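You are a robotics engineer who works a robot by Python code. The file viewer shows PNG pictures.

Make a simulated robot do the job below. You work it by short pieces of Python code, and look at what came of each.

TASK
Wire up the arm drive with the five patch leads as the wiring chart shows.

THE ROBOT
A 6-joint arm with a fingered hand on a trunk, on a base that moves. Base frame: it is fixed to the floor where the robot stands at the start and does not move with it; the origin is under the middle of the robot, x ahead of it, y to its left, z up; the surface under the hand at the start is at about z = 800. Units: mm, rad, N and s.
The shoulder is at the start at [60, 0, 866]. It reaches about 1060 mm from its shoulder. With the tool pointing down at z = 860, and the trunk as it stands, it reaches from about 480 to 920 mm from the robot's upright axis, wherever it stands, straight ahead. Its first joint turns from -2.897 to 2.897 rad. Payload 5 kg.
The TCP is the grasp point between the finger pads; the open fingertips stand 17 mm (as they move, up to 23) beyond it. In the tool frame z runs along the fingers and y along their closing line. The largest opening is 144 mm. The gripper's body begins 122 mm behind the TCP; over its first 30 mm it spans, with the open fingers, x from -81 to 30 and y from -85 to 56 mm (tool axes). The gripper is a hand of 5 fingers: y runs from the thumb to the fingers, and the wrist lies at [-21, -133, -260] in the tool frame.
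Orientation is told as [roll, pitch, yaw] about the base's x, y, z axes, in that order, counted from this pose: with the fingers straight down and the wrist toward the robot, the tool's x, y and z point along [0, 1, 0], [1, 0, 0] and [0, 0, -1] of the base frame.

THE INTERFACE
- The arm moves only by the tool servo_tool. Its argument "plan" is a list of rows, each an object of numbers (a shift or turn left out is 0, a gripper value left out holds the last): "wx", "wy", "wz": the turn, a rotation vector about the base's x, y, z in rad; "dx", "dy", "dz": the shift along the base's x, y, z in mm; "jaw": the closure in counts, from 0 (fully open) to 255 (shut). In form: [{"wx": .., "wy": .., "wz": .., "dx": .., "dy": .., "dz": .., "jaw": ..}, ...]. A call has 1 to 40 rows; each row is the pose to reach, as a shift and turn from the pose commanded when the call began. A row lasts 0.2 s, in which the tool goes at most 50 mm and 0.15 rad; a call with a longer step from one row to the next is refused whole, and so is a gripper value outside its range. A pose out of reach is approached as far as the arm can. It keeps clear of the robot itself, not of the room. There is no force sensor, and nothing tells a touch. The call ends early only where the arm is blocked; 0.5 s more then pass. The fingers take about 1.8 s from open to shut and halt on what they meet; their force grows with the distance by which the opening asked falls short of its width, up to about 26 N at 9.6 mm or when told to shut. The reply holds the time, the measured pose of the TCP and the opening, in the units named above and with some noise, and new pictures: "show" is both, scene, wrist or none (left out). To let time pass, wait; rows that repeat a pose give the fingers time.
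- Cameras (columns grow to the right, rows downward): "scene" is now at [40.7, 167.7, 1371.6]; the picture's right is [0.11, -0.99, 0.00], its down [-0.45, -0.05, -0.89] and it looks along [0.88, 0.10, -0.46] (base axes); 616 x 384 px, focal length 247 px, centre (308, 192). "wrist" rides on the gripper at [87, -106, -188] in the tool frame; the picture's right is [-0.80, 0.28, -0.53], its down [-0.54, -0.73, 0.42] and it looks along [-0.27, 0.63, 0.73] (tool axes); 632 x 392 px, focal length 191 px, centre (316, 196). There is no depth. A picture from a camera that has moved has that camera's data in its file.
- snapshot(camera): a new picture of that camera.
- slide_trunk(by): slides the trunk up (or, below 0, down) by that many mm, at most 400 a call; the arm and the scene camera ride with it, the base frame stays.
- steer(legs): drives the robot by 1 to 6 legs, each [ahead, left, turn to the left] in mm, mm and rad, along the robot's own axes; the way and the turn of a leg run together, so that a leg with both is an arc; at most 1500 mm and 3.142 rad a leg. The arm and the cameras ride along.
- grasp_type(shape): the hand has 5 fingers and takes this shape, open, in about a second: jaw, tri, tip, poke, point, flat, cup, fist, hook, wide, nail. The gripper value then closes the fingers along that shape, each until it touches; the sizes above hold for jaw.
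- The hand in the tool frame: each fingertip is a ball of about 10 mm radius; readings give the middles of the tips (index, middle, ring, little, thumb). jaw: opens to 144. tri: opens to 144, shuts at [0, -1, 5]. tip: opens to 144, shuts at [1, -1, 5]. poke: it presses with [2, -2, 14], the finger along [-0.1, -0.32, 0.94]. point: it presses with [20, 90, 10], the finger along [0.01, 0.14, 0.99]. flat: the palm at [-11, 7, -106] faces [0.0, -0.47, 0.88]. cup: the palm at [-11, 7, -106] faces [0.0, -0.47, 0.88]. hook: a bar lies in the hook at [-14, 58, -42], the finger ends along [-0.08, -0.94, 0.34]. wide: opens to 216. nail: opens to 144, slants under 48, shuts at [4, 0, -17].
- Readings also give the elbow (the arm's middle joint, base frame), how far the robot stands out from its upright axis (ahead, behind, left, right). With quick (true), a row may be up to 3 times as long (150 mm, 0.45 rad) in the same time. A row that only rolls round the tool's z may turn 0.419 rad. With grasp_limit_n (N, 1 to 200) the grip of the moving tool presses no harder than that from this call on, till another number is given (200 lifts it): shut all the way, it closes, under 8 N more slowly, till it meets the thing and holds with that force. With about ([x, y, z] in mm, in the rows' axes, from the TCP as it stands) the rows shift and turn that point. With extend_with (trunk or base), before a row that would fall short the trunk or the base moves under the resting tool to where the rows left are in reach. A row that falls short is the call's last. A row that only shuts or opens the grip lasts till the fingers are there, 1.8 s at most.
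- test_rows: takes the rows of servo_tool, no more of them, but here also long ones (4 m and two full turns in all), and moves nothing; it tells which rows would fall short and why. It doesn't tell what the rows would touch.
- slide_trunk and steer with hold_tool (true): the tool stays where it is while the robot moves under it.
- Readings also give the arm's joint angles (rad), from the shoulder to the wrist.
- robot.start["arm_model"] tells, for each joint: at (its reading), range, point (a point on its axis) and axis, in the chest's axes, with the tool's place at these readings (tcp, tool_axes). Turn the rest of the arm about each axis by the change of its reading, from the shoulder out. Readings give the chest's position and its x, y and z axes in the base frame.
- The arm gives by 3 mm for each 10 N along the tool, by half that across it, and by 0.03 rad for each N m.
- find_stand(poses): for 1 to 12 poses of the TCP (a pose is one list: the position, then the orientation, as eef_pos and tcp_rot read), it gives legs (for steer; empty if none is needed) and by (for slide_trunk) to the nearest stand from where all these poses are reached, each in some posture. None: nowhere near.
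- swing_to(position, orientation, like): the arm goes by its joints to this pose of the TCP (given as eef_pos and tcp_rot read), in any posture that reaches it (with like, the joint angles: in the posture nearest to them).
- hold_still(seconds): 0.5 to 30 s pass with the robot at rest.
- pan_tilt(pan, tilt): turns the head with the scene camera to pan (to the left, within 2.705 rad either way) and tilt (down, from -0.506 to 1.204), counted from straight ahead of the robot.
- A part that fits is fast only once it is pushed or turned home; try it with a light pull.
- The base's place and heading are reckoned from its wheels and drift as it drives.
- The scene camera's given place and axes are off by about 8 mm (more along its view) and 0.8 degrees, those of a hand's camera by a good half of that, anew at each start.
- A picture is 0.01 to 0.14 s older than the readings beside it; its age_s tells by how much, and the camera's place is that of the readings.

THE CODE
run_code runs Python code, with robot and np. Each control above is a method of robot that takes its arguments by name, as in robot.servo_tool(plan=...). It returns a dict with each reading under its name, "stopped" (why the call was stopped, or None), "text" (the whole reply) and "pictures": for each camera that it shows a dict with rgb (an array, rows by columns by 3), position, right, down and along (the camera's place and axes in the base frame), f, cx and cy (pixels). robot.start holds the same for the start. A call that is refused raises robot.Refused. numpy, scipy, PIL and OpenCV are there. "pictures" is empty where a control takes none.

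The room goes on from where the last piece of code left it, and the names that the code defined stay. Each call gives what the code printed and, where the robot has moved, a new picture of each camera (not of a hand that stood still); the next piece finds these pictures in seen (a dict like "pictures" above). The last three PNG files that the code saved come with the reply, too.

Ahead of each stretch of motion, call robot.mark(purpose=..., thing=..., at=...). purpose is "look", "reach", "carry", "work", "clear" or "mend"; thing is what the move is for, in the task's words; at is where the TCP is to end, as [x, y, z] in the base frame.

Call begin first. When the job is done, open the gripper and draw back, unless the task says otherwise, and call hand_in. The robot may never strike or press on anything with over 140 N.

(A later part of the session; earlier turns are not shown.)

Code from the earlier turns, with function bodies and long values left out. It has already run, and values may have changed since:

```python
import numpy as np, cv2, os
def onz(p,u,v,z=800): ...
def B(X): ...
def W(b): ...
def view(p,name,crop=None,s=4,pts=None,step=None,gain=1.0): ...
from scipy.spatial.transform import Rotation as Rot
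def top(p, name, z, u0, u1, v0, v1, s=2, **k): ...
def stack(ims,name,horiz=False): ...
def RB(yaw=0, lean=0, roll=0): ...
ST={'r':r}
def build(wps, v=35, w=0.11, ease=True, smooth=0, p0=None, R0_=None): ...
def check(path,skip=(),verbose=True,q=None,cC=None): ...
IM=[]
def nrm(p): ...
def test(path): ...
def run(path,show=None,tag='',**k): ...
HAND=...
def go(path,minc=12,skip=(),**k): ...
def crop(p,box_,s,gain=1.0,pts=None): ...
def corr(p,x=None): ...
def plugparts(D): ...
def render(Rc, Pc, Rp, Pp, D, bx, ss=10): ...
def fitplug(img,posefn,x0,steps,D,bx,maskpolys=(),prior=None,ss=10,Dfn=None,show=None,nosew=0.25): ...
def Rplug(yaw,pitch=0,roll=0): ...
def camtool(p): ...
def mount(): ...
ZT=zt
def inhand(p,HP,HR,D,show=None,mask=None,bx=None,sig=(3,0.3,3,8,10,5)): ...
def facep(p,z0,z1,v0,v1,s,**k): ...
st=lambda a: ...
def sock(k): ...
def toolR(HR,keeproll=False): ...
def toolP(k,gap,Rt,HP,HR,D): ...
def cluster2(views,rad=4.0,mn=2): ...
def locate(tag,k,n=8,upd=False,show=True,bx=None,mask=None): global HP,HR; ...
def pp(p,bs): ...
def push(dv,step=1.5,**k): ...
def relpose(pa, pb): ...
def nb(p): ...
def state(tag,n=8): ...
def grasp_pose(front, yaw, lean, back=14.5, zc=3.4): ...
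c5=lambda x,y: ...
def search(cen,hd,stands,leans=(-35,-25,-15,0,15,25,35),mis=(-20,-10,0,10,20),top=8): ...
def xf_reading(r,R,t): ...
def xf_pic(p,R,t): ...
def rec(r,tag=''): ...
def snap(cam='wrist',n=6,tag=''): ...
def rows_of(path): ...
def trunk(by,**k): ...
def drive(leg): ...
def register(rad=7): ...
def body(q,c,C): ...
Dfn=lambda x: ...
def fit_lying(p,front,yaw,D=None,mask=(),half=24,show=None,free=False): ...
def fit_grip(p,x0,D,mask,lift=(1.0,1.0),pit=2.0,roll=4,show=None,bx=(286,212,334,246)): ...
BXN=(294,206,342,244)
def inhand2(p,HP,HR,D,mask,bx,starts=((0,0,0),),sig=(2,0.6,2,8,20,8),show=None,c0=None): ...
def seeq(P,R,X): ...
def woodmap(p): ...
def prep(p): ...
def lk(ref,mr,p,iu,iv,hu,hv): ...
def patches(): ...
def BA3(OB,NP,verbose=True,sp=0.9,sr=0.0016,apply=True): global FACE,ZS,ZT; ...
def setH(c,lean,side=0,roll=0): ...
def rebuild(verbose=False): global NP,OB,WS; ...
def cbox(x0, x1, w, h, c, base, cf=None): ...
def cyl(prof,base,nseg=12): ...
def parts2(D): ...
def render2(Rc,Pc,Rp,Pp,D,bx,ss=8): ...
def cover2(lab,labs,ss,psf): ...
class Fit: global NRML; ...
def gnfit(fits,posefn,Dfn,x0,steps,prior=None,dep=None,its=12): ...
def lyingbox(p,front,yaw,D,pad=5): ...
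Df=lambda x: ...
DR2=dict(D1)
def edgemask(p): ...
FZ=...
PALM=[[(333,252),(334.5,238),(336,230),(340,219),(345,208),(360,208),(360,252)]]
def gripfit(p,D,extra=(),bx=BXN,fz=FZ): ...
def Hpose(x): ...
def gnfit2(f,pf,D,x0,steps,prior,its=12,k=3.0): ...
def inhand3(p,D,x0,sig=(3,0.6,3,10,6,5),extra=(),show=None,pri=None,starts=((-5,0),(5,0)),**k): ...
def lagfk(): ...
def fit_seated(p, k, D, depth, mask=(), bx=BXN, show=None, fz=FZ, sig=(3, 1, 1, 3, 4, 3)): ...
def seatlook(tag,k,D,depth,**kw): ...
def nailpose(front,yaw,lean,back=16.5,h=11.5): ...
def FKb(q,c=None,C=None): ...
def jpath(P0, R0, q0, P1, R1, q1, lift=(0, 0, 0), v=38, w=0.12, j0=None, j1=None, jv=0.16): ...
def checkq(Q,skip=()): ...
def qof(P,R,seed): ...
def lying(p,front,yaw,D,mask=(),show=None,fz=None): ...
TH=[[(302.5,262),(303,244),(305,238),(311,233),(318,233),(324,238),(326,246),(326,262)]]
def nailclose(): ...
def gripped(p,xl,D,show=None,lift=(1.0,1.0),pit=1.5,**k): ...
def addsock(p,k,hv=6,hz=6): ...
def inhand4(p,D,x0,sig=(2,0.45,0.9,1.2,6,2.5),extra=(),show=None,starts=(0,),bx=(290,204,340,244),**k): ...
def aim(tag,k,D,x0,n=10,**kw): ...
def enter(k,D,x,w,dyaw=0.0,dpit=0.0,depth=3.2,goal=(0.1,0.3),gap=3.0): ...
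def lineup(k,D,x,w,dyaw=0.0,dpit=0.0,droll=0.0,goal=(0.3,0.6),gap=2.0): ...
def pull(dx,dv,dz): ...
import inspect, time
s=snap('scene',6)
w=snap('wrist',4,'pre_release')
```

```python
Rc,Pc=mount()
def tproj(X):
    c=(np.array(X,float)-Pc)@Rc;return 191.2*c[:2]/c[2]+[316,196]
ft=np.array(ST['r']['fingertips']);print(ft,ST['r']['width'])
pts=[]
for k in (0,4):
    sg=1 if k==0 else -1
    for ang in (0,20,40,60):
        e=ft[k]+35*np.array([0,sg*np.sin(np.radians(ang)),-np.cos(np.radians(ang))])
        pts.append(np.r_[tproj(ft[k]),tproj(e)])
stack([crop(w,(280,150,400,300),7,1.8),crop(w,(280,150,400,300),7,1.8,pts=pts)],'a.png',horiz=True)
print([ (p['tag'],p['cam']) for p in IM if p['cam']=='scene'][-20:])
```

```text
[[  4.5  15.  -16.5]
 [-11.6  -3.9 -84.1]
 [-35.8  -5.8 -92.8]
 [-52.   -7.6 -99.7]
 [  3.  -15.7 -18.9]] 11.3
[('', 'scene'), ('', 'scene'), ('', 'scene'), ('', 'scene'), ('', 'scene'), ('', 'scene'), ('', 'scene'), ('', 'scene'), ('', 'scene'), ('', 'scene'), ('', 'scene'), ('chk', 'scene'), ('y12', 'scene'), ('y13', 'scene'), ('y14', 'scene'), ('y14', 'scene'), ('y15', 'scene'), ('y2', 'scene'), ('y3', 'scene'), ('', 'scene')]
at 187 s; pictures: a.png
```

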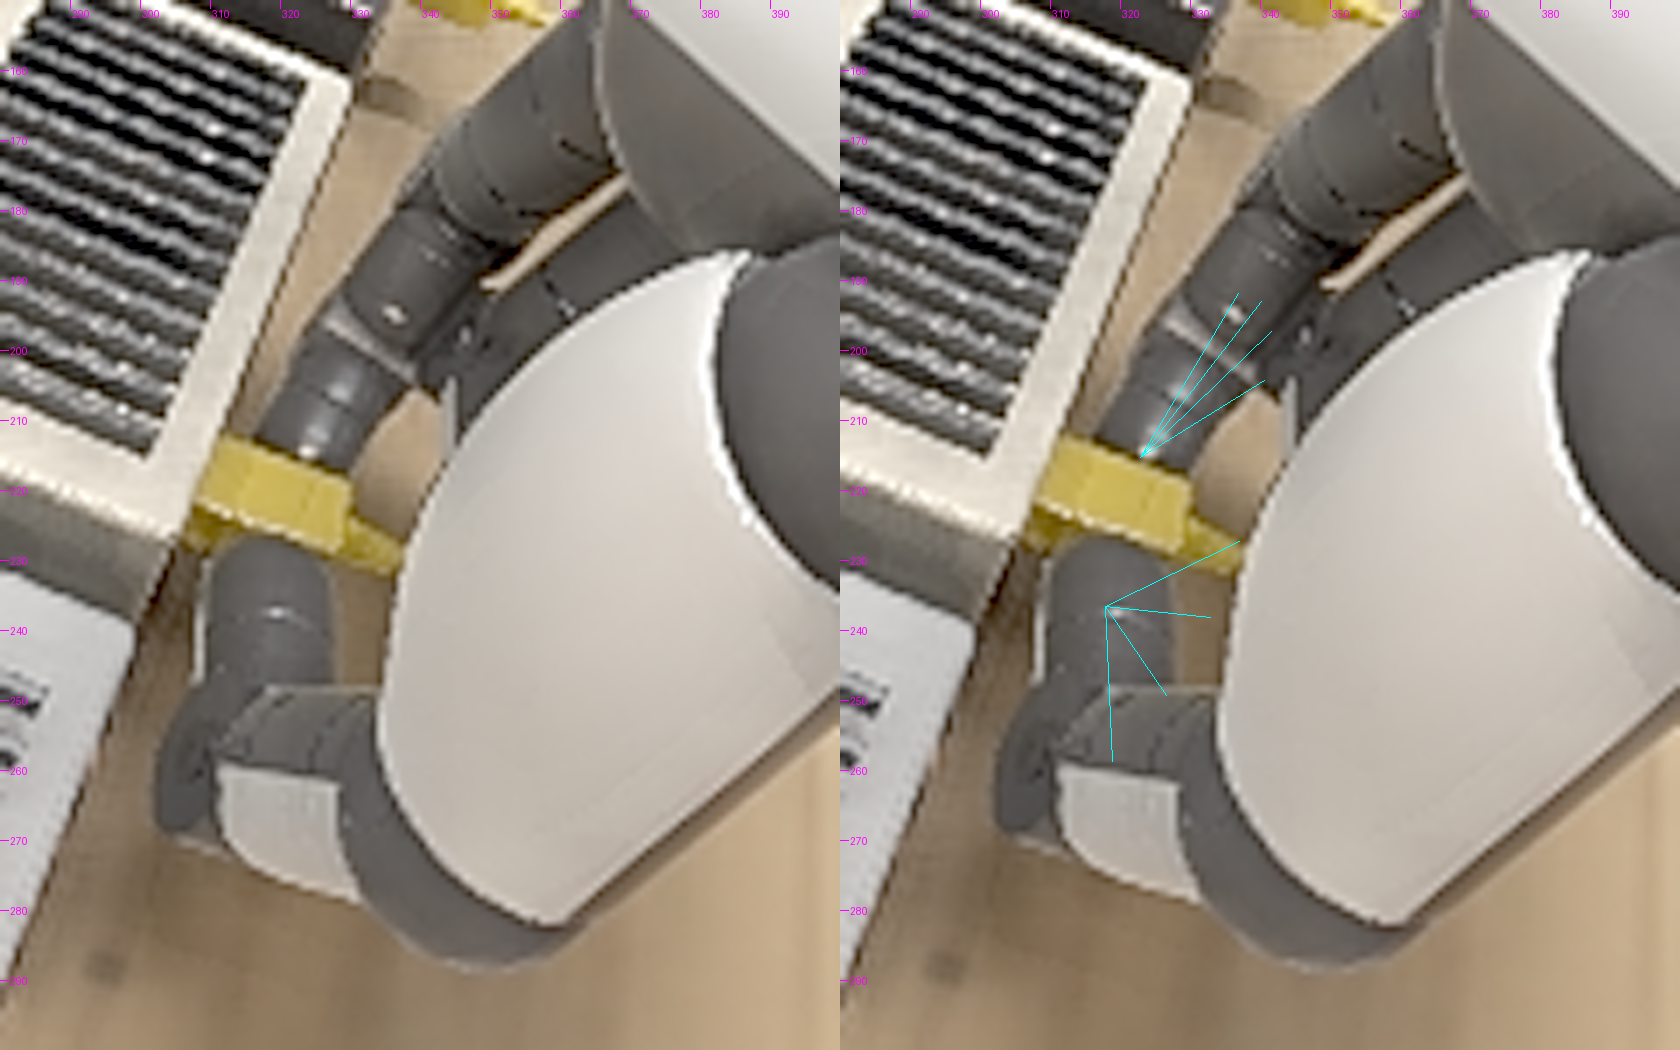

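```python
for i,p in enumerate(IM):
    if p['cam']=='wrist' and 'r' in p:
        print(i,p['tag'],p['r']['width'],np.array(p['r']['fingertips'])[[0,4]].tolist(),np.round(p['cmd'][0]).tolist())
```

```text
0 prechart 68.1 [[7.9, 45.1, 5.9], [-0.3, -44.8, 3.8]] [627.0, -232.0, 1148.0]
2 grip 0.0 [[7.9, 7.4, 5.0], [0.2, -12.7, 4.6]] [587.0, -232.0, 1079.0]
4 test 0.0 [[8.9, 8.2, 4.4], [0.0, -11.0, 4.3]] [581.0, -232.0, 1082.0]
6 lift 0.0 [[8.8, 9.1, 6.3], [0.9, -10.0, 4.5]] [527.0, -233.0, 1120.0]
8 set 0.0 [[7.5, 9.0, 5.5], [0.9, -10.0, 4.5]] [495.0, -553.0, 1084.0]
10 set 0.0 [[8.8, 5.3, 4.6], [0.0, -14.0, 4.0]] [495.0, -553.0, 1084.0]
12 set 0.0 [[9.0, 6.3, 4.6], [0.6, -12.5, 3.9]] [444.0, -553.0, 1093.0]
14 set 0.0 [[9.0, 6.3, 4.6], [0.6, -12.5, 3.9]] [486.0, -552.0, 1077.0]
16 over 58.7 [[7.6, 39.9, 5.8], [0.6, -40.3, 3.6]] [675.0, -290.0, 1150.0]
18 driver 29.1 [[0.2, 24.2, 5.4], [0.3, -26.9, 4.5]] [712.0, -385.0, 908.0]
19 driver2 29.1 [[0.2, 24.2, 5.4], [0.3, -26.9, 4.5]] [712.0, -385.0, 908.0]
20 whiteB 32.8 [[0.2, 25.9, 4.9], [0.0, -28.1, 4.3]] [870.0, -572.0, 872.0]
21 whiteB_down 26.2 [[1.9, 22.0, 5.5], [-0.2, -22.1, 4.1]] [871.0, -574.0, 814.0]
22 whiteB_grip 19.0 [[2.3, 14.6, 4.4], [1.0, -14.9, 1.9]] [872.0, -574.0, 817.0]
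23 whiteB_lift 18.3 [[2.3, 14.6, 4.4], [1.0, -14.9, 1.9]] [872.0, -562.0, 847.0]
24 whiteB_hover 18.6 [[2.3, 14.6, 4.4], [1.0, -14.9, 1.9]] [672.0, -439.0, 852.0]
26 whiteB_near 18.6 [[2.3, 14.6, 4.4], [1.0, -14.9, 1.9]] [691.0, -441.0, 853.0]
27 whiteB_in1 18.2 [[2.3, 14.6, 4.4], [1.0, -14.9, 1.9]] [698.0, -440.0, 853.0]
28 whiteB_in2 17.9 [[2.3, 14.6, 4.4], [-0.4, -14.1, 1.7]] [698.0, -440.0, 852.0]
29 whiteB_back 17.9 [[2.3, 14.6, 4.4], [1.6, -14.0, 2.7]] [685.0, -442.0, 850.0]
30 whiteB_in3 17.9 [[2.3, 14.6, 4.4], [-0.3, -14.3, 1.9]] [696.0, -442.0, 848.0]
32 whiteB_in4 17.9 [[2.3, 14.6, 4.4], [-0.3, -14.3, 1.9]] [699.0, -440.0, 852.0]
33 whiteB_in5 17.9 [[2.3, 14.6, 4.4], [-0.3, -14.3, 1.9]] [703.0, -440.0, 852.0]
35 whiteB_in6 17.9 [[2.3, 14.6, 4.4], [-0.3, -14.3, 1.9]] [703.0, -442.0, 852.0]
37 whiteB_in7 17.9 [[2.3, 14.6, 4.4], [-0.3, -14.3, 1.9]] [706.0, -442.0, 851.0]
39 whiteB_in8 17.9 [[2.3, 14.6, 4.4], [-0.3, -14.3, 1.9]] [710.0, -442.0, 851.0]
41 whiteB_pull 17.9 [[2.3, 14.6, 4.4], [2.7, -13.8, 2.1]] [698.0, -441.0, 851.0]
42 whiteB_done 33.0 [[0.9, 26.3, 5.7], [0.0, -28.6, 4.5]] [696.0, -446.0, 926.0]
44 whiteA 28.9 [[0.8, 24.3, 5.6], [-0.2, -26.0, 3.9]] [923.0, -599.0, 866.0]
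46 stand1 28.9 [[0.8, 24.3, 5.6], [-0.2, -26.0, 3.9]] [918.0, -708.0, 1036.0]
47 yellow1 36.0 [[1.3, 28.1, 5.7], [-0.1, -30.1, 4.3]] [898.0, -803.0, 853.0]
49 yellow2 26.1 [[0.0, 23.3, 5.8], [1.0, -22.6, 4.3]] [895.0, -798.0, 815.0]
50 yellow3 26.8 [[0.6, 15.5, 3.7], [1.9, -20.0, 2.7]] [896.0, -801.0, 813.0]
51 yellow4 18.5 [[1.7, 14.7, 4.1], [1.4, -16.2, 2.6]] [896.0, -801.0, 814.0]
52 yellow5 0.2 [[2.3, 9.7, 6.3], [0.3, -10.0, 3.3]] [878.0, -766.0, 874.0]
53 yellow6 34.8 [[3.3, 26.2, -15.7], [1.4, -27.5, -17.2]] [892.0, -792.0, 820.0]
54 yellow7 23.9 [[4.3, 22.2, -15.6], [3.0, -22.6, -18.2]] [897.0, -796.0, 794.0]
55 yellow8 25.0 [[3.1, 21.6, -16.4], [3.0, -22.6, -18.2]] [897.0, -796.0, 792.0]
56 yellow9 16.1 [[3.8, 16.9, -16.1], [3.9, -20.0, -19.7]] [897.0, -796.0, 792.0]
57 yellow10 11.3 [[4.4, 15.0, -16.6], [2.9, -16.7, -19.7]] [897.0, -796.0, 792.0]
58 yellow11 10.4 [[5.1, 15.1, -15.4], [2.5, -16.9, -17.9]] [875.0, -761.0, 857.0]
59 yellow12 10.2 [[3.9, 14.3, -15.9], [5.2, -17.5, -18.6]] [827.0, -380.0, 1190.0]
61 yellow13 10.1 [[5.1, 14.4, -15.7], [3.1, -18.0, -18.4]] [817.0, -370.0, 1260.0]
64 yellow14 10.3 [[3.8, 14.3, -15.9], [2.9, -17.8, -18.4]] [534.0, -39.0, 1255.0]
66 yellow15 10.8 [[4.0, 14.4, -16.6], [4.9, -17.2, -18.6]] [628.0, -189.0, 865.0]
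68 yellowA_near 10.6 [[3.8, 14.8, -16.7], [3.9, -17.3, -18.1]] [686.0, -223.0, 828.0]
69 yellowA_in1 10.5 [[3.8, 14.8, -16.7], [3.2, -17.4, -18.2]] [698.0, -224.0, 828.0]
70 yellowA_back 9.9 [[3.8, 14.8, -16.7], [5.4, -18.3, -17.9]] [690.0, -225.0, 828.0]
71 yellowA_near2 9.9 [[3.8, 14.8, -16.7], [5.4, -18.3, -17.9]] [690.0, -225.0, 828.0]
72 yellowA_near3 9.9 [[3.8, 14.8, -16.7], [4.4, -17.0, -18.9]] [692.0, -223.0, 830.0]
73 yellowA_in2 9.8 [[3.8, 14.8, -16.7], [4.4, -17.0, -18.9]] [703.0, -223.0, 830.0]
74 yellowA_in3 9.9 [[9.3, 14.0, -16.5], [4.1, -16.3, -18.6]] [710.0, -223.0, 830.0]
75 yellowA_in4 9.1 [[3.8, 14.0, -16.2], [3.2, -16.5, -17.4]] [706.0, -222.0, 831.0]
76 yellowA_in5 10.5 [[5.0, 15.1, -16.2], [2.8, -17.4, -18.4]] [713.0, -222.0, 831.0]
77 yellowA_regrip 22.5 [[2.8, 22.0, -15.7], [2.0, -23.3, -18.1]] [701.0, -222.0, 827.0]
78 yellowA_in6 11.2 [[3.7, 15.9, -16.0], [1.0, -15.7, -19.0]] [708.0, -223.0, 827.0]
79 yellowA_in7 11.4 [[3.7, 15.9, -16.0], [1.0, -15.7, -19.0]] [711.0, -222.0, 827.0]
80 yellowA_in8 11.3 [[4.5, 15.3, -17.0], [1.3, -16.4, -18.6]] [712.0, -220.0, 827.0]
81 yellowA_in9 11.2 [[4.5, 15.3, -17.0], [1.3, -16.4, -18.6]] [715.0, -221.0, 827.0]
82 yellowA_pull 10.8 [[4.2, 15.5, -16.7], [3.1, -16.0, -19.0]] [704.0, -222.0, 827.0]
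84 yellowB1 26.8 [[3.4, 23.5, -16.0], [2.2, -24.2, -16.7]] [489.0, -60.0, 828.0]
85 yellowB2 28.0 [[3.9, 23.9, -16.5], [2.9, -25.5, -18.4]] [486.0, -62.0, 792.0]
86 yellowB_grip 11.3 [[5.3, 13.3, -16.8], [4.1, -18.9, -18.6]] [486.0, -62.0, 792.0]
87 yellowB_near 9.0 [[3.8, 15.0, -14.0], [6.2, -17.3, -17.2]] [684.0, -58.0, 828.0]
88 yellowB_in1 9.1 [[6.9, 14.8, -15.6], [4.3, -15.9, -18.7]] [693.0, -56.0, 828.0]
89 yellowB_back 9.0 [[4.0, 14.0, -15.7], [6.0, -17.4, -17.6]] [686.0, -56.0, 830.0]
90 yellowB_near2 9.0 [[4.0, 14.0, -15.7], [6.0, -17.4, -17.6]] [690.0, -55.0, 830.0]
91 yellowB_in2 9.0 [[4.0, 14.0, -15.7], [4.1, -17.3, -17.7]] [695.0, -55.0, 830.0]
92 yellowB_in3 8.9 [[7.7, 15.3, -15.2], [2.8, -15.3, -18.8]] [702.0, -54.0, 830.0]
93 yellowB_regrip 22.5 [[4.1, 21.6, -16.3], [3.3, -22.6, -18.4]] [696.0, -57.0, 827.0]
94 yellowB_in4 11.4 [[4.5, 15.0, -16.5], [1.0, -15.7, -18.8]] [707.0, -56.0, 827.0]
95 yellowB_in5 11.4 [[4.5, 15.0, -16.5], [1.3, -15.0, -18.5]] [712.0, -55.0, 827.0]
96 yellowB_in6 11.5 [[4.5, 15.0, -16.5], [1.3, -15.0, -18.5]] [714.0, -55.0, 827.0]
97 yellowB_pull 11.3 [[4.5, 15.0, -16.5], [3.0, -15.7, -18.9]] [702.0, -56.0, 825.0]
100 pre_release 11.3 [[4.5, 15.0, -16.5], [3.0, -15.7, -18.9]] [702.0, -56.0, 825.0]
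at 187 s; pictures: none, as the robot has not moved
```

```python
def slantpts(p):
    ft=np.array(p['r']['fingertips']);pts=[]
    for k in (0,4):
        sg=1 if k==0 else -1
        for ang in (0,20,40,60):
            e=ft[k]+35*np.array([0,sg*np.sin(np.radians(ang)),-np.cos(np.radians(ang))])
            pts.append(np.r_[tproj(ft[k]),tproj(e)])
    return pts
stack([crop(IM[i],(290,150,400,280),7,1.8,pts=slantpts(IM[i])) for i in (39,51)],'a.png',horiz=True)
stack([crop(IM[i],(290,150,400,280),7,1.8,pts=slantpts(IM[i])) for i in (42,53)],'b.png',horiz=True)
```

```text
at 187 s; pictures: a.png, b.png
```

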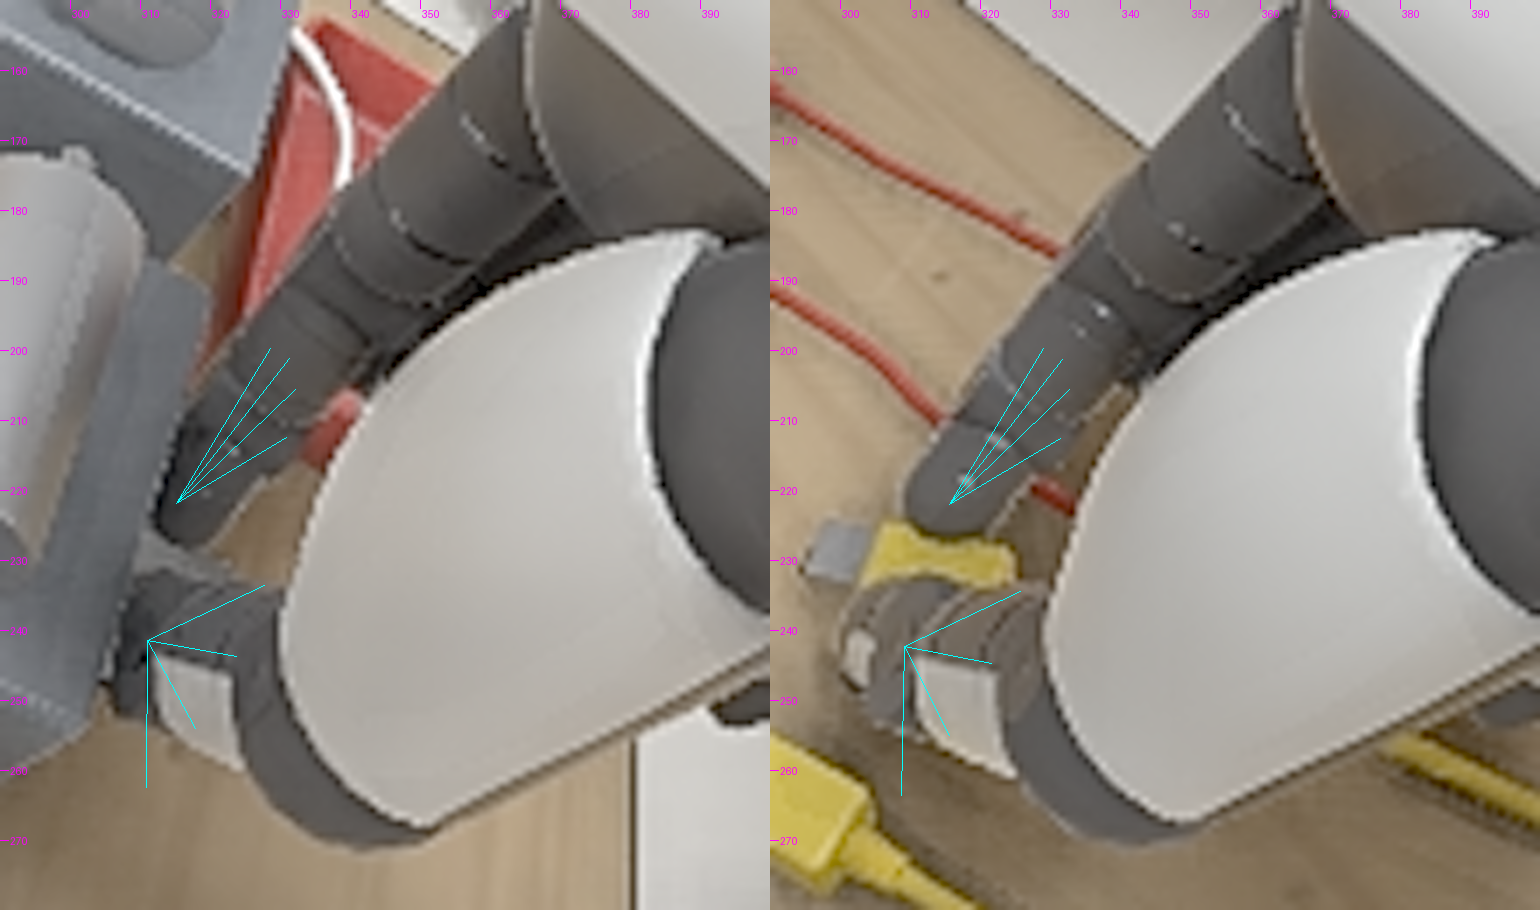

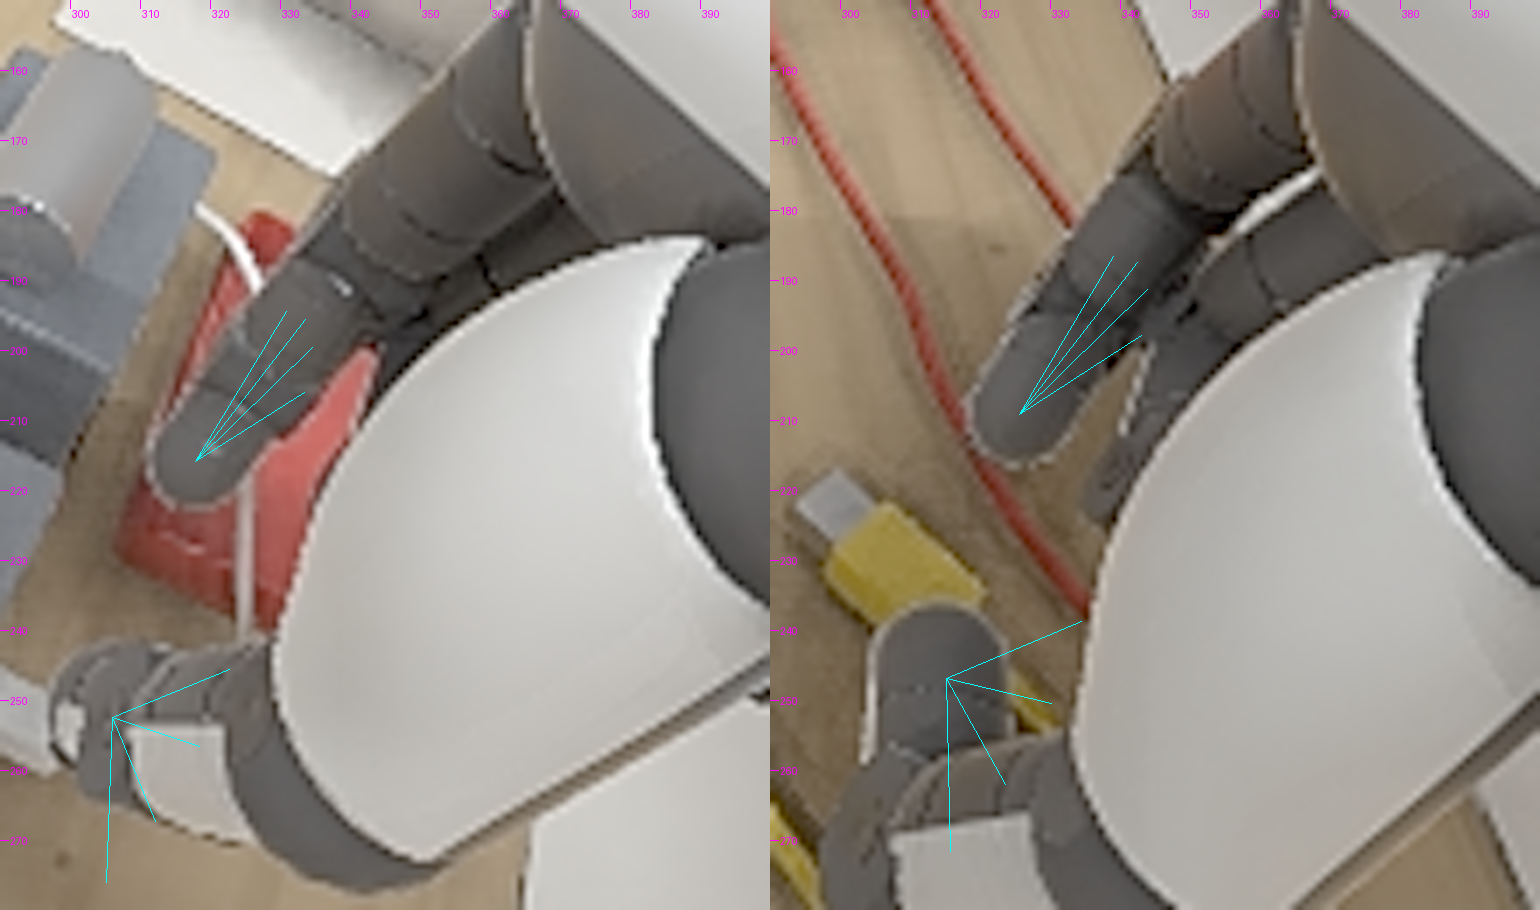

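```python
rebuild()
for i in (21,22,23,49,50,51,55,56,57,85,86):
    p=IM[i];tp,tR=camtool(p);ft=np.array(p['r']['fingertips'])
    print(i,p['tag'],'BA-cmd',tp-p['cmd'][0],'eef-cmd',B(p['r']['eef_pos'])-p['cmd'][0],'index h %.1f thumb h %.1f'%((tp+tR@ft[0])[2]-ZT,(tp+tR@ft[4])[2]-ZT),'toolx',tR[:,0],'tooly',tR[:,1])
stack([crop(IM[i],(285,200,345,260),9,1.5) for i in (21,22,23)],'a.png',horiz=True)
stack([crop(IM[i],(285,200,345,260),9,1.5) for i in (49,50,51)],'b.png',horiz=True)
view(w,'c.png',(70,205,180,295),12)
```

```text
21 whiteB_down BA-cmd [-1.28  0.14  2.43] eef-cmd [0.16 0.38 2.7 ] index h 11.9 thumb h 12.9 toolx [0.   1.   0.07] tooly [ 1.   -0.    0.01]
22 whiteB_grip BA-cmd [-0.72  0.51 -0.46] eef-cmd [0.43 0.79 0.1 ] index h 12.2 thumb h 14.4 toolx [0.   1.   0.07] tooly [ 1.   -0.    0.01]
23 whiteB_lift BA-cmd [-0.46  0.8  -0.01] eef-cmd [ 1.   -0.04 -0.9 ] index h 42.7 thumb h 44.8 toolx [0.   1.   0.07] tooly [ 1.   -0.    0.01]
49 yellow2 BA-cmd [1.38 1.13 1.54] eef-cmd [-0.32 -0.49  1.58] index h 12.4 thumb h 14.1 toolx [ 0.49 -0.59  0.64] tooly [-0.77 -0.64  0.  ]
50 yellow3 BA-cmd [2.36 0.97 2.3 ] eef-cmd [ 1.35 -0.38  1.98] index h 12.9 thumb h 14.5 toolx [ 0.49 -0.59  0.64] tooly [-0.77 -0.64  0.  ]
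51 yellow4 BA-cmd [2.13 0.35 1.25] eef-cmd [ 0.64 -0.8   1.08] index h 13.8 thumb h 14.7 toolx [ 0.49 -0.59  0.64] tooly [-0.77 -0.64  0.  ]
55 yellow8 BA-cmd [0.45 0.44 2.09] eef-cmd [-0.12 -0.66  1.1 ] index h 10.3 thumb h 12.0 toolx [ 0.81 -0.5   0.31] tooly [-0.52 -0.85  0.  ]
56 yellow9 BA-cmd [0.24 0.78 1.32] eef-cmd [-2.17 -0.73  0.8 ] index h 10.0 thumb h 13.4 toolx [ 0.81 -0.5   0.31] tooly [-0.52 -0.85  0.  ]
57 yellow10 BA-cmd [0.57 1.26 1.07] eef-cmd [-1.89 -0.3   0.8 ] index h 10.4 thumb h 12.9 toolx [ 0.81 -0.5   0.31] tooly [-0.52 -0.85  0.  ]
85 yellowB2 BA-cmd [-1.11 -0.82  1.87] eef-cmd [-1.3  -0.06  2.7 ] index h 10.6 thumb h 12.3 toolx [-0.41  0.87  0.28] tooly [ 0.9   0.43 -0.  ]
86 yellowB_grip BA-cmd [-0.57 -0.91  0.56] eef-cmd [-0.94 -0.13 -0.5 ] index h 10.5 thumb h 12.0 toolx [-0.41  0.87  0.28] tooly [ 0.9   0.43 -0.  ]
at 187 s; pictures: a.png, b.png, c.png
```

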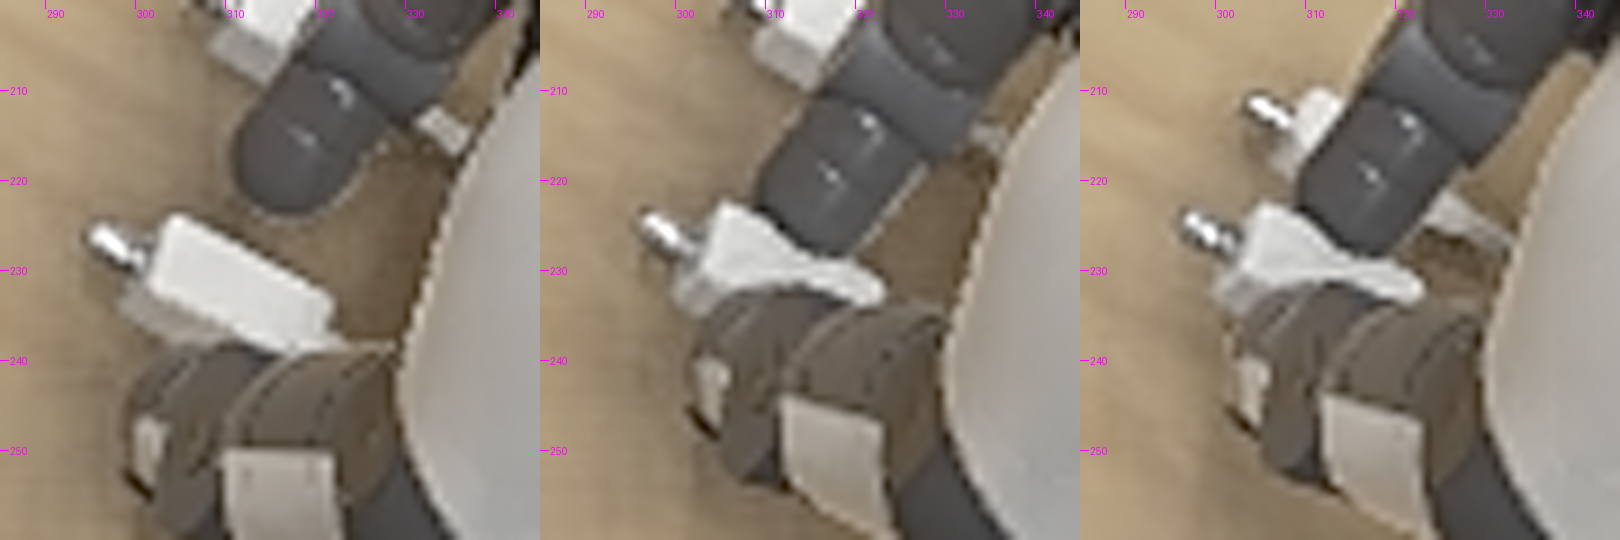

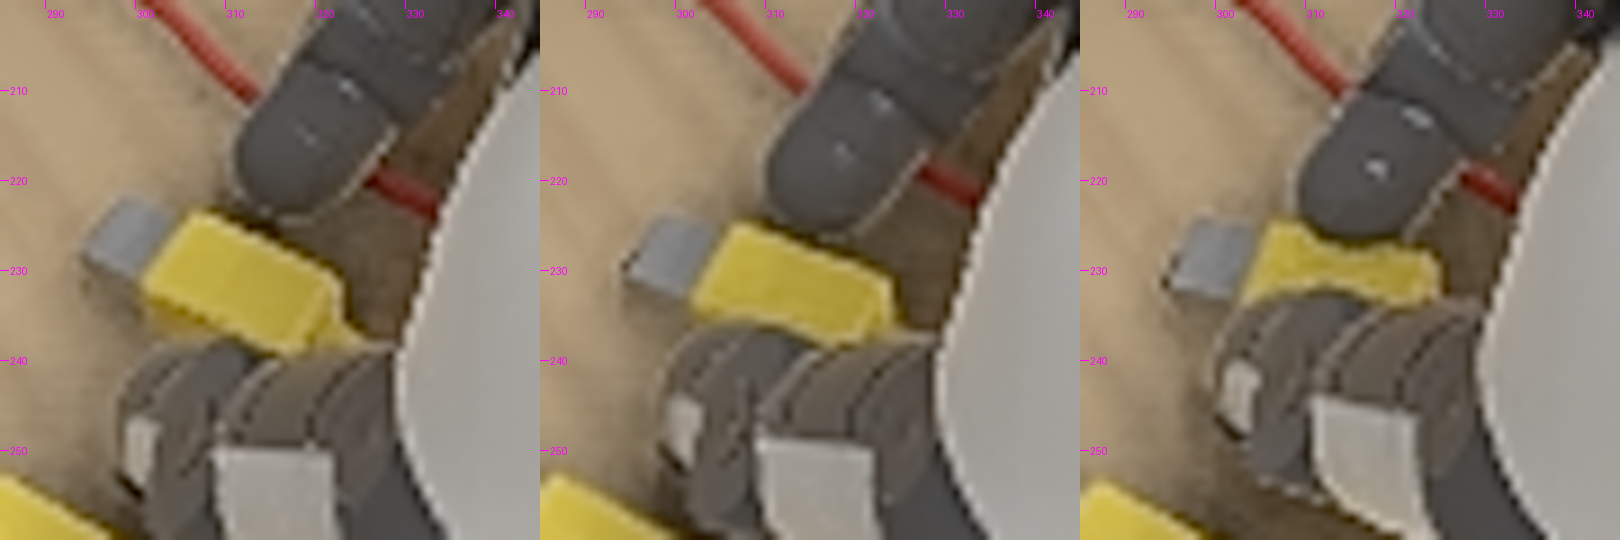

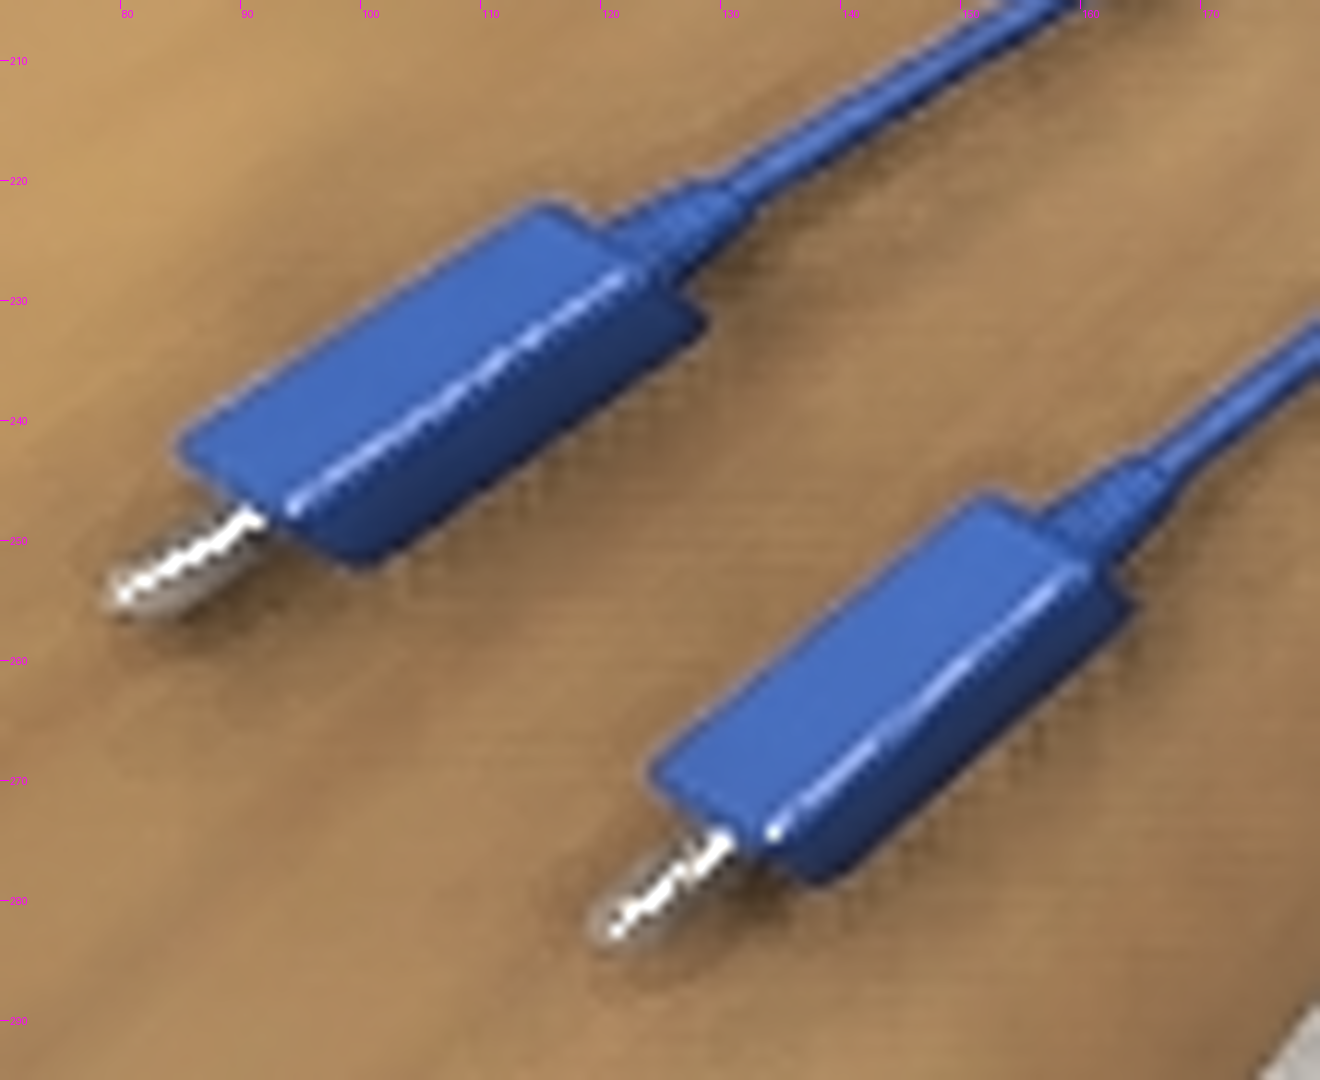

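```python
print(HAND); print(TH,FZ,PALM,BXN)
sh=[]
G1=lying(w,(911.9,-203.3),60.5,DR2,show=sh);G2=lying(w,(953,-228.1),60.5,DR2,show=sh)
stack(sh,'a.png')
q=corr(w)
for px in((92,248),(131,274)): print(B(onz(q,*px,ZT+6.5)))
for px in((122,228),(159,252)): print(B(onz(q,*px,ZT+6.5)))
```

```text
[([90, -118, -196], 22), ([50, -100, -188], 20), ([-21, -10, -120], 42), ([-50, 15, -95], 32), ([0, 15, -100], 32), ([-58, 25, -58], 14), ([-38, 28, -43], 13), ([-14, 28, -37], 13), ([10, 55, -70], 16), ([6, 45, -30], 12), ([5, -45, -85], 27), ([0, -45, -45], 15), ([0, -35, -20], 12)]
[[(302.5, 262), (303, 244), (305, 238), (311, 233), (318, 233), (324, 238), (326, 246), (326, 262)]] [[(311.5, 205), (312.5, 214), (314, 218), (318, 222), (324, 224), (329, 223), (338, 208), (338, 195), (318, 195)], [(303, 252), (304, 236), (307, 229), (312, 225), (318, 224), (324, 226), (329, 232), (330, 252)]] [[(333, 252), (334.5, 238), (336, 230), (340, 219), (345, 208), (360, 208), (360, 252)]] (294, 206, 342, 244)
lying [ 912.15 -203.6    60.41] rob 1.21
lying [ 953.   -228.11   61.2 ] rob 1.08
[900.85  45.04 806.32]
[854.14  52.71 806.32]
[895.85  19.27 806.32]
[848.09  27.17 806.32]
at 187 s; pictures: a.png
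```

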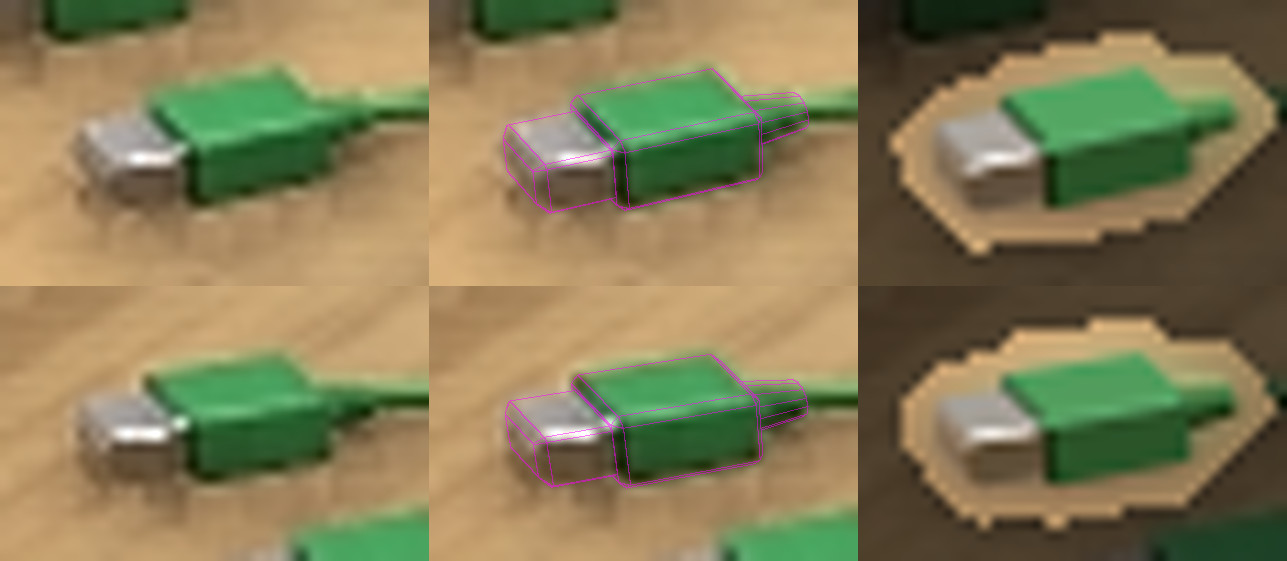

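```python
DB2=dict(L=28.0,W=13.0,H=12.5,c=1.3,nl=11.0,nr=2.7,nf=1.0,bl=11.0,b0=4.15,b1=2.9)
BL=[np.array([900.6,45.5,79.]),np.array([853.5,53.,77.])]
vs=[]
for i in (59,61,64,66,68,77,82,84,85,87,93,100):
    p=IM[i]
    px=pp(p,[np.r_[b[:2],806] for b in BL]);print(i,p['tag'],np.round(px).tolist(),round(np.linalg.norm(corr(p)['Pb']-np.r_[BL[0][:2],806])))
```

```text
59 yellow12 [[345.0, 708.0], [385.0, 707.0]] 662
61 yellow13 [[219.0, 562.0], [247.0, 559.0]] 735
64 yellow14 [[169.0, 298.0], [185.0, 302.0]] 760
66 yellow15 [[-176.0, 387.0], [-161.0, 438.0]] 382
68 yellowA_near [[-597.0, 685.0], [-439.0, 757.0]] 315
77 yellowA_regrip [[-210.0, 556.0], [-169.0, 633.0]] 339
82 yellowA_pull [[-203.0, 561.0], [-160.0, 639.0]] 336
84 yellowB1 [[387.0, 121.0], [377.0, 123.0]] 597
85 yellowB2 [[392.0, 106.0], [382.0, 108.0]] 587
87 yellowB_near [[66.0, 241.0], [107.0, 268.0]] 296
93 yellowB_regrip [[85.0, 245.0], [125.0, 271.0]] 292
100 pre_release [[92.0, 249.0], [132.0, 275.0]] 287
at 187 s; pictures: none, as the robot has not moved
```

```python
views=[IM[i] for i in (87,93,100,84)]
keys=['L','W','H','c','nl','nr','nf']
fits=[];idx=[]
for p in views:
    for j,b in enumerate(BL):
        fits.append(Fit(p['rgb'],lyingbox(p,b,b[2],DB2),(),1.0,8,(0.35,0.2)));idx.append((corr(p),j))
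def Dfb(x):
    D=dict(DB2);D.update({k:round(float(v),4) for k,v in zip(keys,x[:7])});return D
nv=len(views)
def posb(x,i):
    q,j=idx[i];y=x[7+3*j:10+3*j];o=x[13+2*(i//2):15+2*(i//2)]
    return q['Rb'],q['Pb'],Rplug(y[2]),np.array([y[0]+o[0],y[1]+o[1],ZT+x[2]/2])
x0=np.r_[[DB2[k] for k in keys],BL[0],BL[1],np.zeros(2*nv)]
steps=np.r_[[.3,.25,.25,.25,.3,.15,.3],[.3,.3,1]*2,[.3]*(2*nv)]
sig=np.r_[[3,2,2,.5,3,1,.6],[5,5,8]*2,[.7]*(2*nv)]
xb,Cv=gnfit(fits,posb,Dfb,x0,steps,(x0,sig),dep=lambda i:list(range(7))+list(range(7+3*idx[i][1],10+3*idx[i][1]))+[13+2*(i//2),14+2*(i//2)],its=14)
print(xb,np.sqrt(np.diag(Cv))[:7])
stack([fits[i].show(posb(xb,i),Dfb(xb),8) for i in (0,4,5)],'a.png')
```

```text
[ 27.87  13.27  10.44   0.98  10.65   2.66   1.9  901.8   44.87  81.27 854.4   53.07  80.32   0.04   0.14  -0.09   0.13  -0.12   0.1    0.21  -0.38] [0.04 0.04 0.04 0.02 0.26 0.03 0.26]
at 187 s; pictures: none, as the robot has not moved
```

```python
stack([fits[i].show(posb(xb,i),Dfb(xb),8) for i in (0,4,5)],'b.png');print([round(f.rob,2) for f in fits])
```

```text
[np.float64(1.36), np.float64(1.24), np.float64(1.35), np.float64(1.19), np.float64(1.29), np.float64(1.24), np.float64(3.22), np.float64(2.07)]
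at 187 s; pictures: none, as the robot has not moved
```

```python
import os
print(os.getcwd(),[(f,os.path.getsize(f),time.time()-os.path.getmtime(f)) for f in ('a.png','b.png','c.png') if os.path.exists(f)])
ims=[fits[i].show(posb(xb,i),Dfb(xb),8) for i in (0,4,5)];print([im.size for im in ims])
ims[1].save('d.png')
```

```text
/workdir/runs/start0 [('a.png', 1232928, 20.762899160385132), ('b.png', 1232928, 10.002930164337158), ('c.png', 667086, 290.88696217536926)]
[(2160, 480), (2016, 480), (1848, 504)]
at 187 s; pictures: none, as the robot has not moved
```

```python
stack([fits[i].show(posb(xb,i),Dfb(xb),6) for i in (0,4,5)],'b.png')
```

```text
at 187 s; pictures: b.png
```

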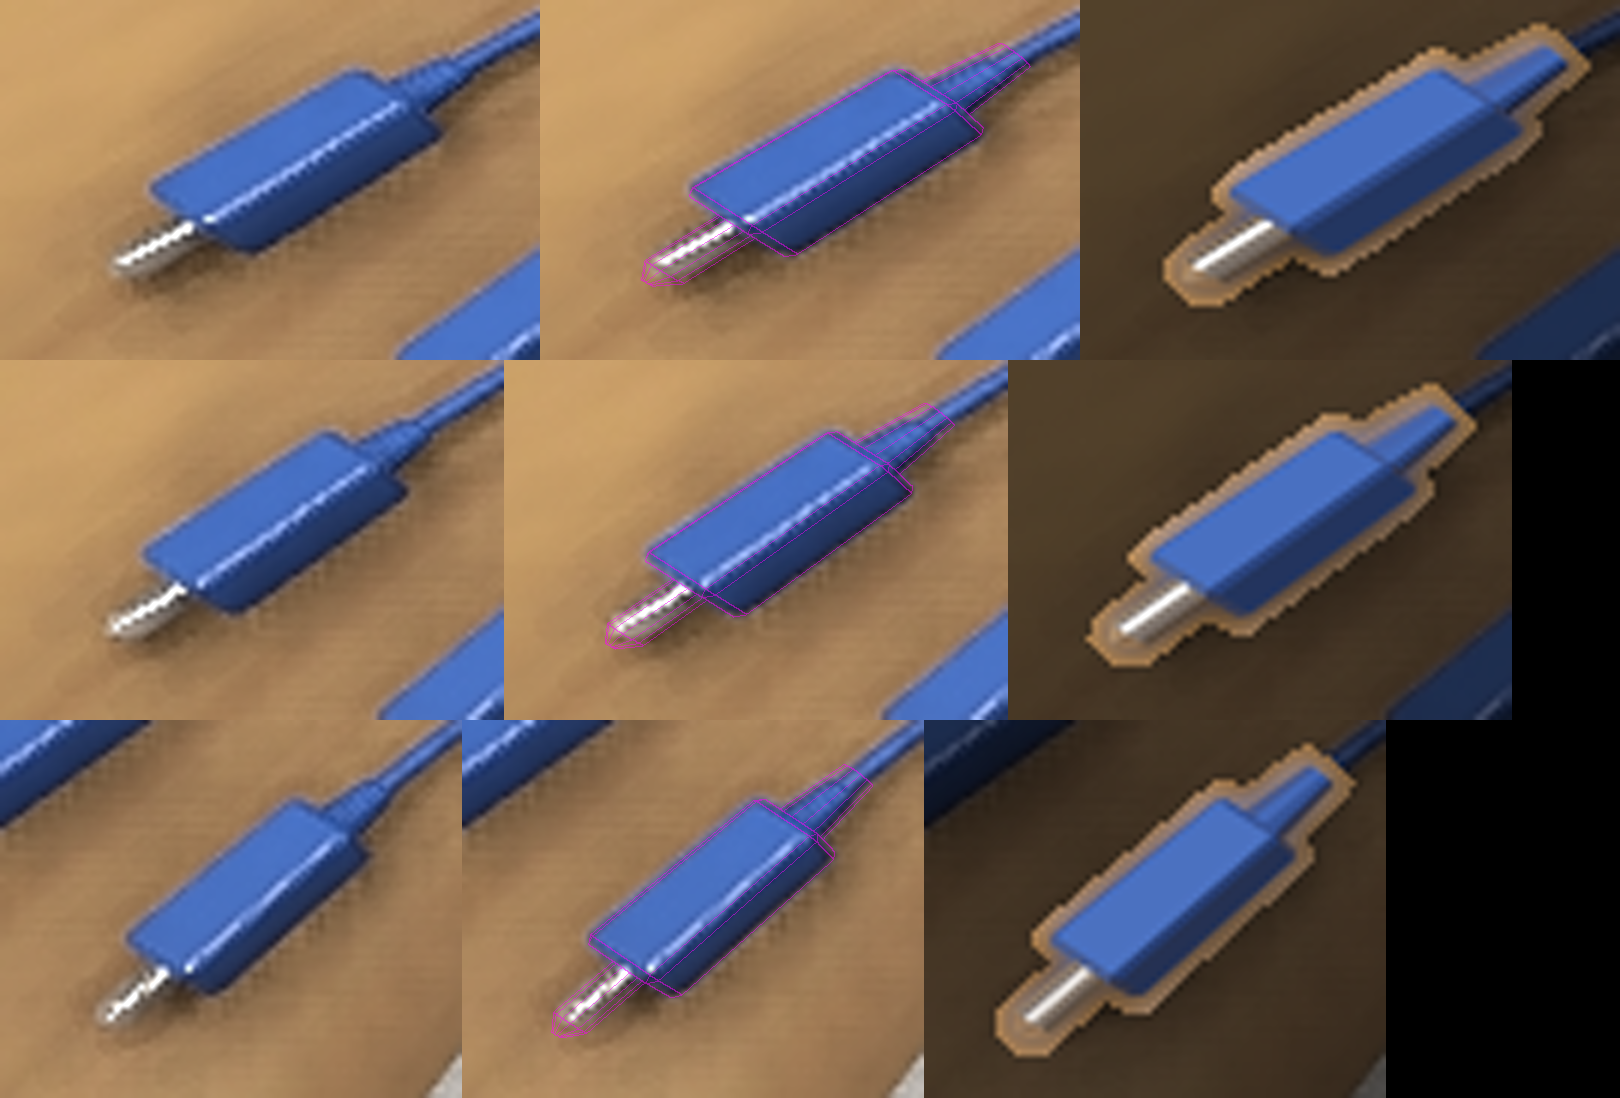

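```python
DB2=Dfb(xb);DB2.update(nl=10.0,nf=1.3,bl=9.0,b0=3.9,b1=2.8);BL=[xb[7:10].copy(),xb[10:13].copy()]
def tippose(front,yaw,lean,back=17.5,h=12.0,roll=-2):
    R=RB(yaw,lean,roll);hd=np.array([np.cos(np.radians(yaw)),np.sin(np.radians(yaw)),0]);return np.r_[front[:2],ZT+h]-hd*back-R@np.array([1.6,-0.3,4.9]),R
Pg,Rg=tippose(G1,G1[2],-12);print(Pg)
p0=ST['p'].copy();R0=ST['R'].copy()
rel=[(p0+[2.4,0.3,0],R0,255),(p0+[2.4,0.3,0],R0,214)]
Ph=Pg+[0,0,46]
path=build([(p0+[0,0.3,12],R0,214,12),(p0+[-8,2,45],R0,212,28),((715,-75,905),RB(12,-17),205),((820,-160,915),RB(42,-14,-1),200),(Ph,Rg,200)],v=40,w=0.12,p0=rel[-1][0],smooth=1)
path=[(a,b,min(c,214)) for a,b,c in path]
check(rel+path);print(test(rel+path))
for a,b,c in path: print(np.round(a),round(c))
```

```text
[ 902.36 -221.13  816.29]
rows 16 maxdq 0.12 qend [-0.35  0.82  0.    1.58 -1.39  0.47  1.95] bad [] {'dev': (4, 'hand', 0), 'wall': (54, 'hand', 15)}
every row is in reach
fingertips at the last pose, as now bent (base frame): [[809.0, 486.0, 880.0], [796.0, 451.0, 941.0], [801.0, 426.0, 945.0], [803.0, 409.0, 948.0], [779.0, 476.0, 880.0]]
[703. -56. 829.] 214
[701. -56. 840.] 214
[699. -56. 858.] 213
[701. -61. 879.] 210
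[712. -72. 895.] 206
[729. -86. 905.] 204
[ 750. -103.  908.] 203
[ 772. -121.  910.] 202
[ 794. -139.  913.] 201
[ 817. -157.  911.] 200
[ 841. -176.  901.] 200
[ 867. -195.  885.] 200
[ 889. -211.  871.] 200
[ 902. -221.  862.] 200
at 187 s; pictures: scene, wrist
```

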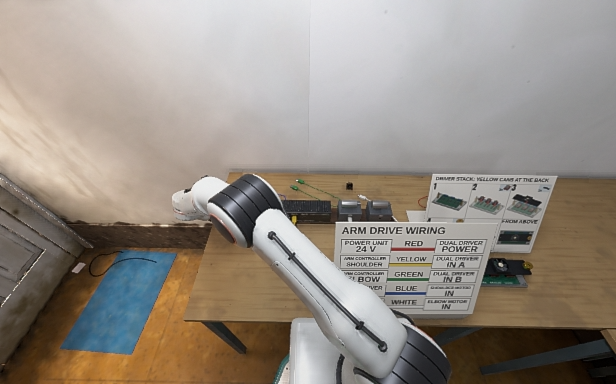

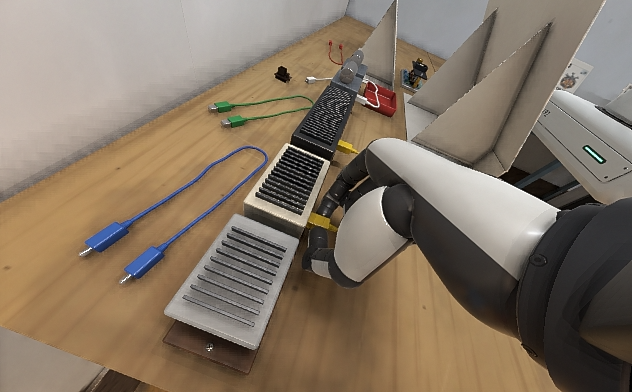

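```python
robot.mark(purpose='clear',thing='yellow lead',at=W(p0+[-8,2,45]).tolist())
path=build([(p0+[0,0.3,12],R0,214,12),(p0+[-8,2,45],R0,212,28),((715,-75,908),RB(12,-17),170),((820,-160,922),RB(42,-14,-1),70),(Ph,Rg,0)],v=40,w=0.12,p0=rel[-1][0],smooth=1)
path=[(a,b,min(c,214)) for a,b,c in path]
run(rel+path[:3])
robot.mark(purpose='reach',thing='green lead, near plug',at=W(Pg).tolist())
go(path[3:],minc=3)
r=rec(robot.grasp_type(shape='tip'));ST['r']=r;ST['jaw']=0
w=snap('wrist',8,'greenA_hover');rebuild();tp,tR=camtool(w);print('BA-cmd',tp-ST['p'],Rot.from_matrix(tR@ST['R'].T).as_rotvec(degrees=True))
sh=[];G1=lying(w,G1,G1[2],DR2,show=sh);G2=lying(w,G2,G2[2],DR2,show=sh);stack(sh,'a.png')
```

```text
t 189.7 pos [698.75 -54.79 856.4 ] err [ 0.2   1.68 -2.34] rot err(deg) [ 12.94 -15.2  -89.08] w 25.2 q [-0.887, 0.988, 0.0, 1.3, -1.108, 1.58, 2.416]
rows 11 maxdq 0.12 qend [-0.35  0.82  0.    1.58 -1.38  0.47  1.94] bad [] {'dev': (25, 'hand', 0), 'wall': (54, 'hand', 10)}
t 192.6 pos [ 902.  -220.9  860.9] err [-0.36  0.23 -1.39] rot err(deg) [ 16.32  -4.3  -89.68] w 131.4 q [-0.353, 0.819, 0.0, 1.59, -1.396, 0.463, 1.96]
BA-cmd [-0.36 -0.17 -1.6 ] [ 0.25 -0.17  0.04]
lying [ 912.22 -203.58   61.12] rob 0.80
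lying [ 953.42 -228.16   59.91] rob 1.12
at 194 s; pictures: scene, wrist, a.png
```

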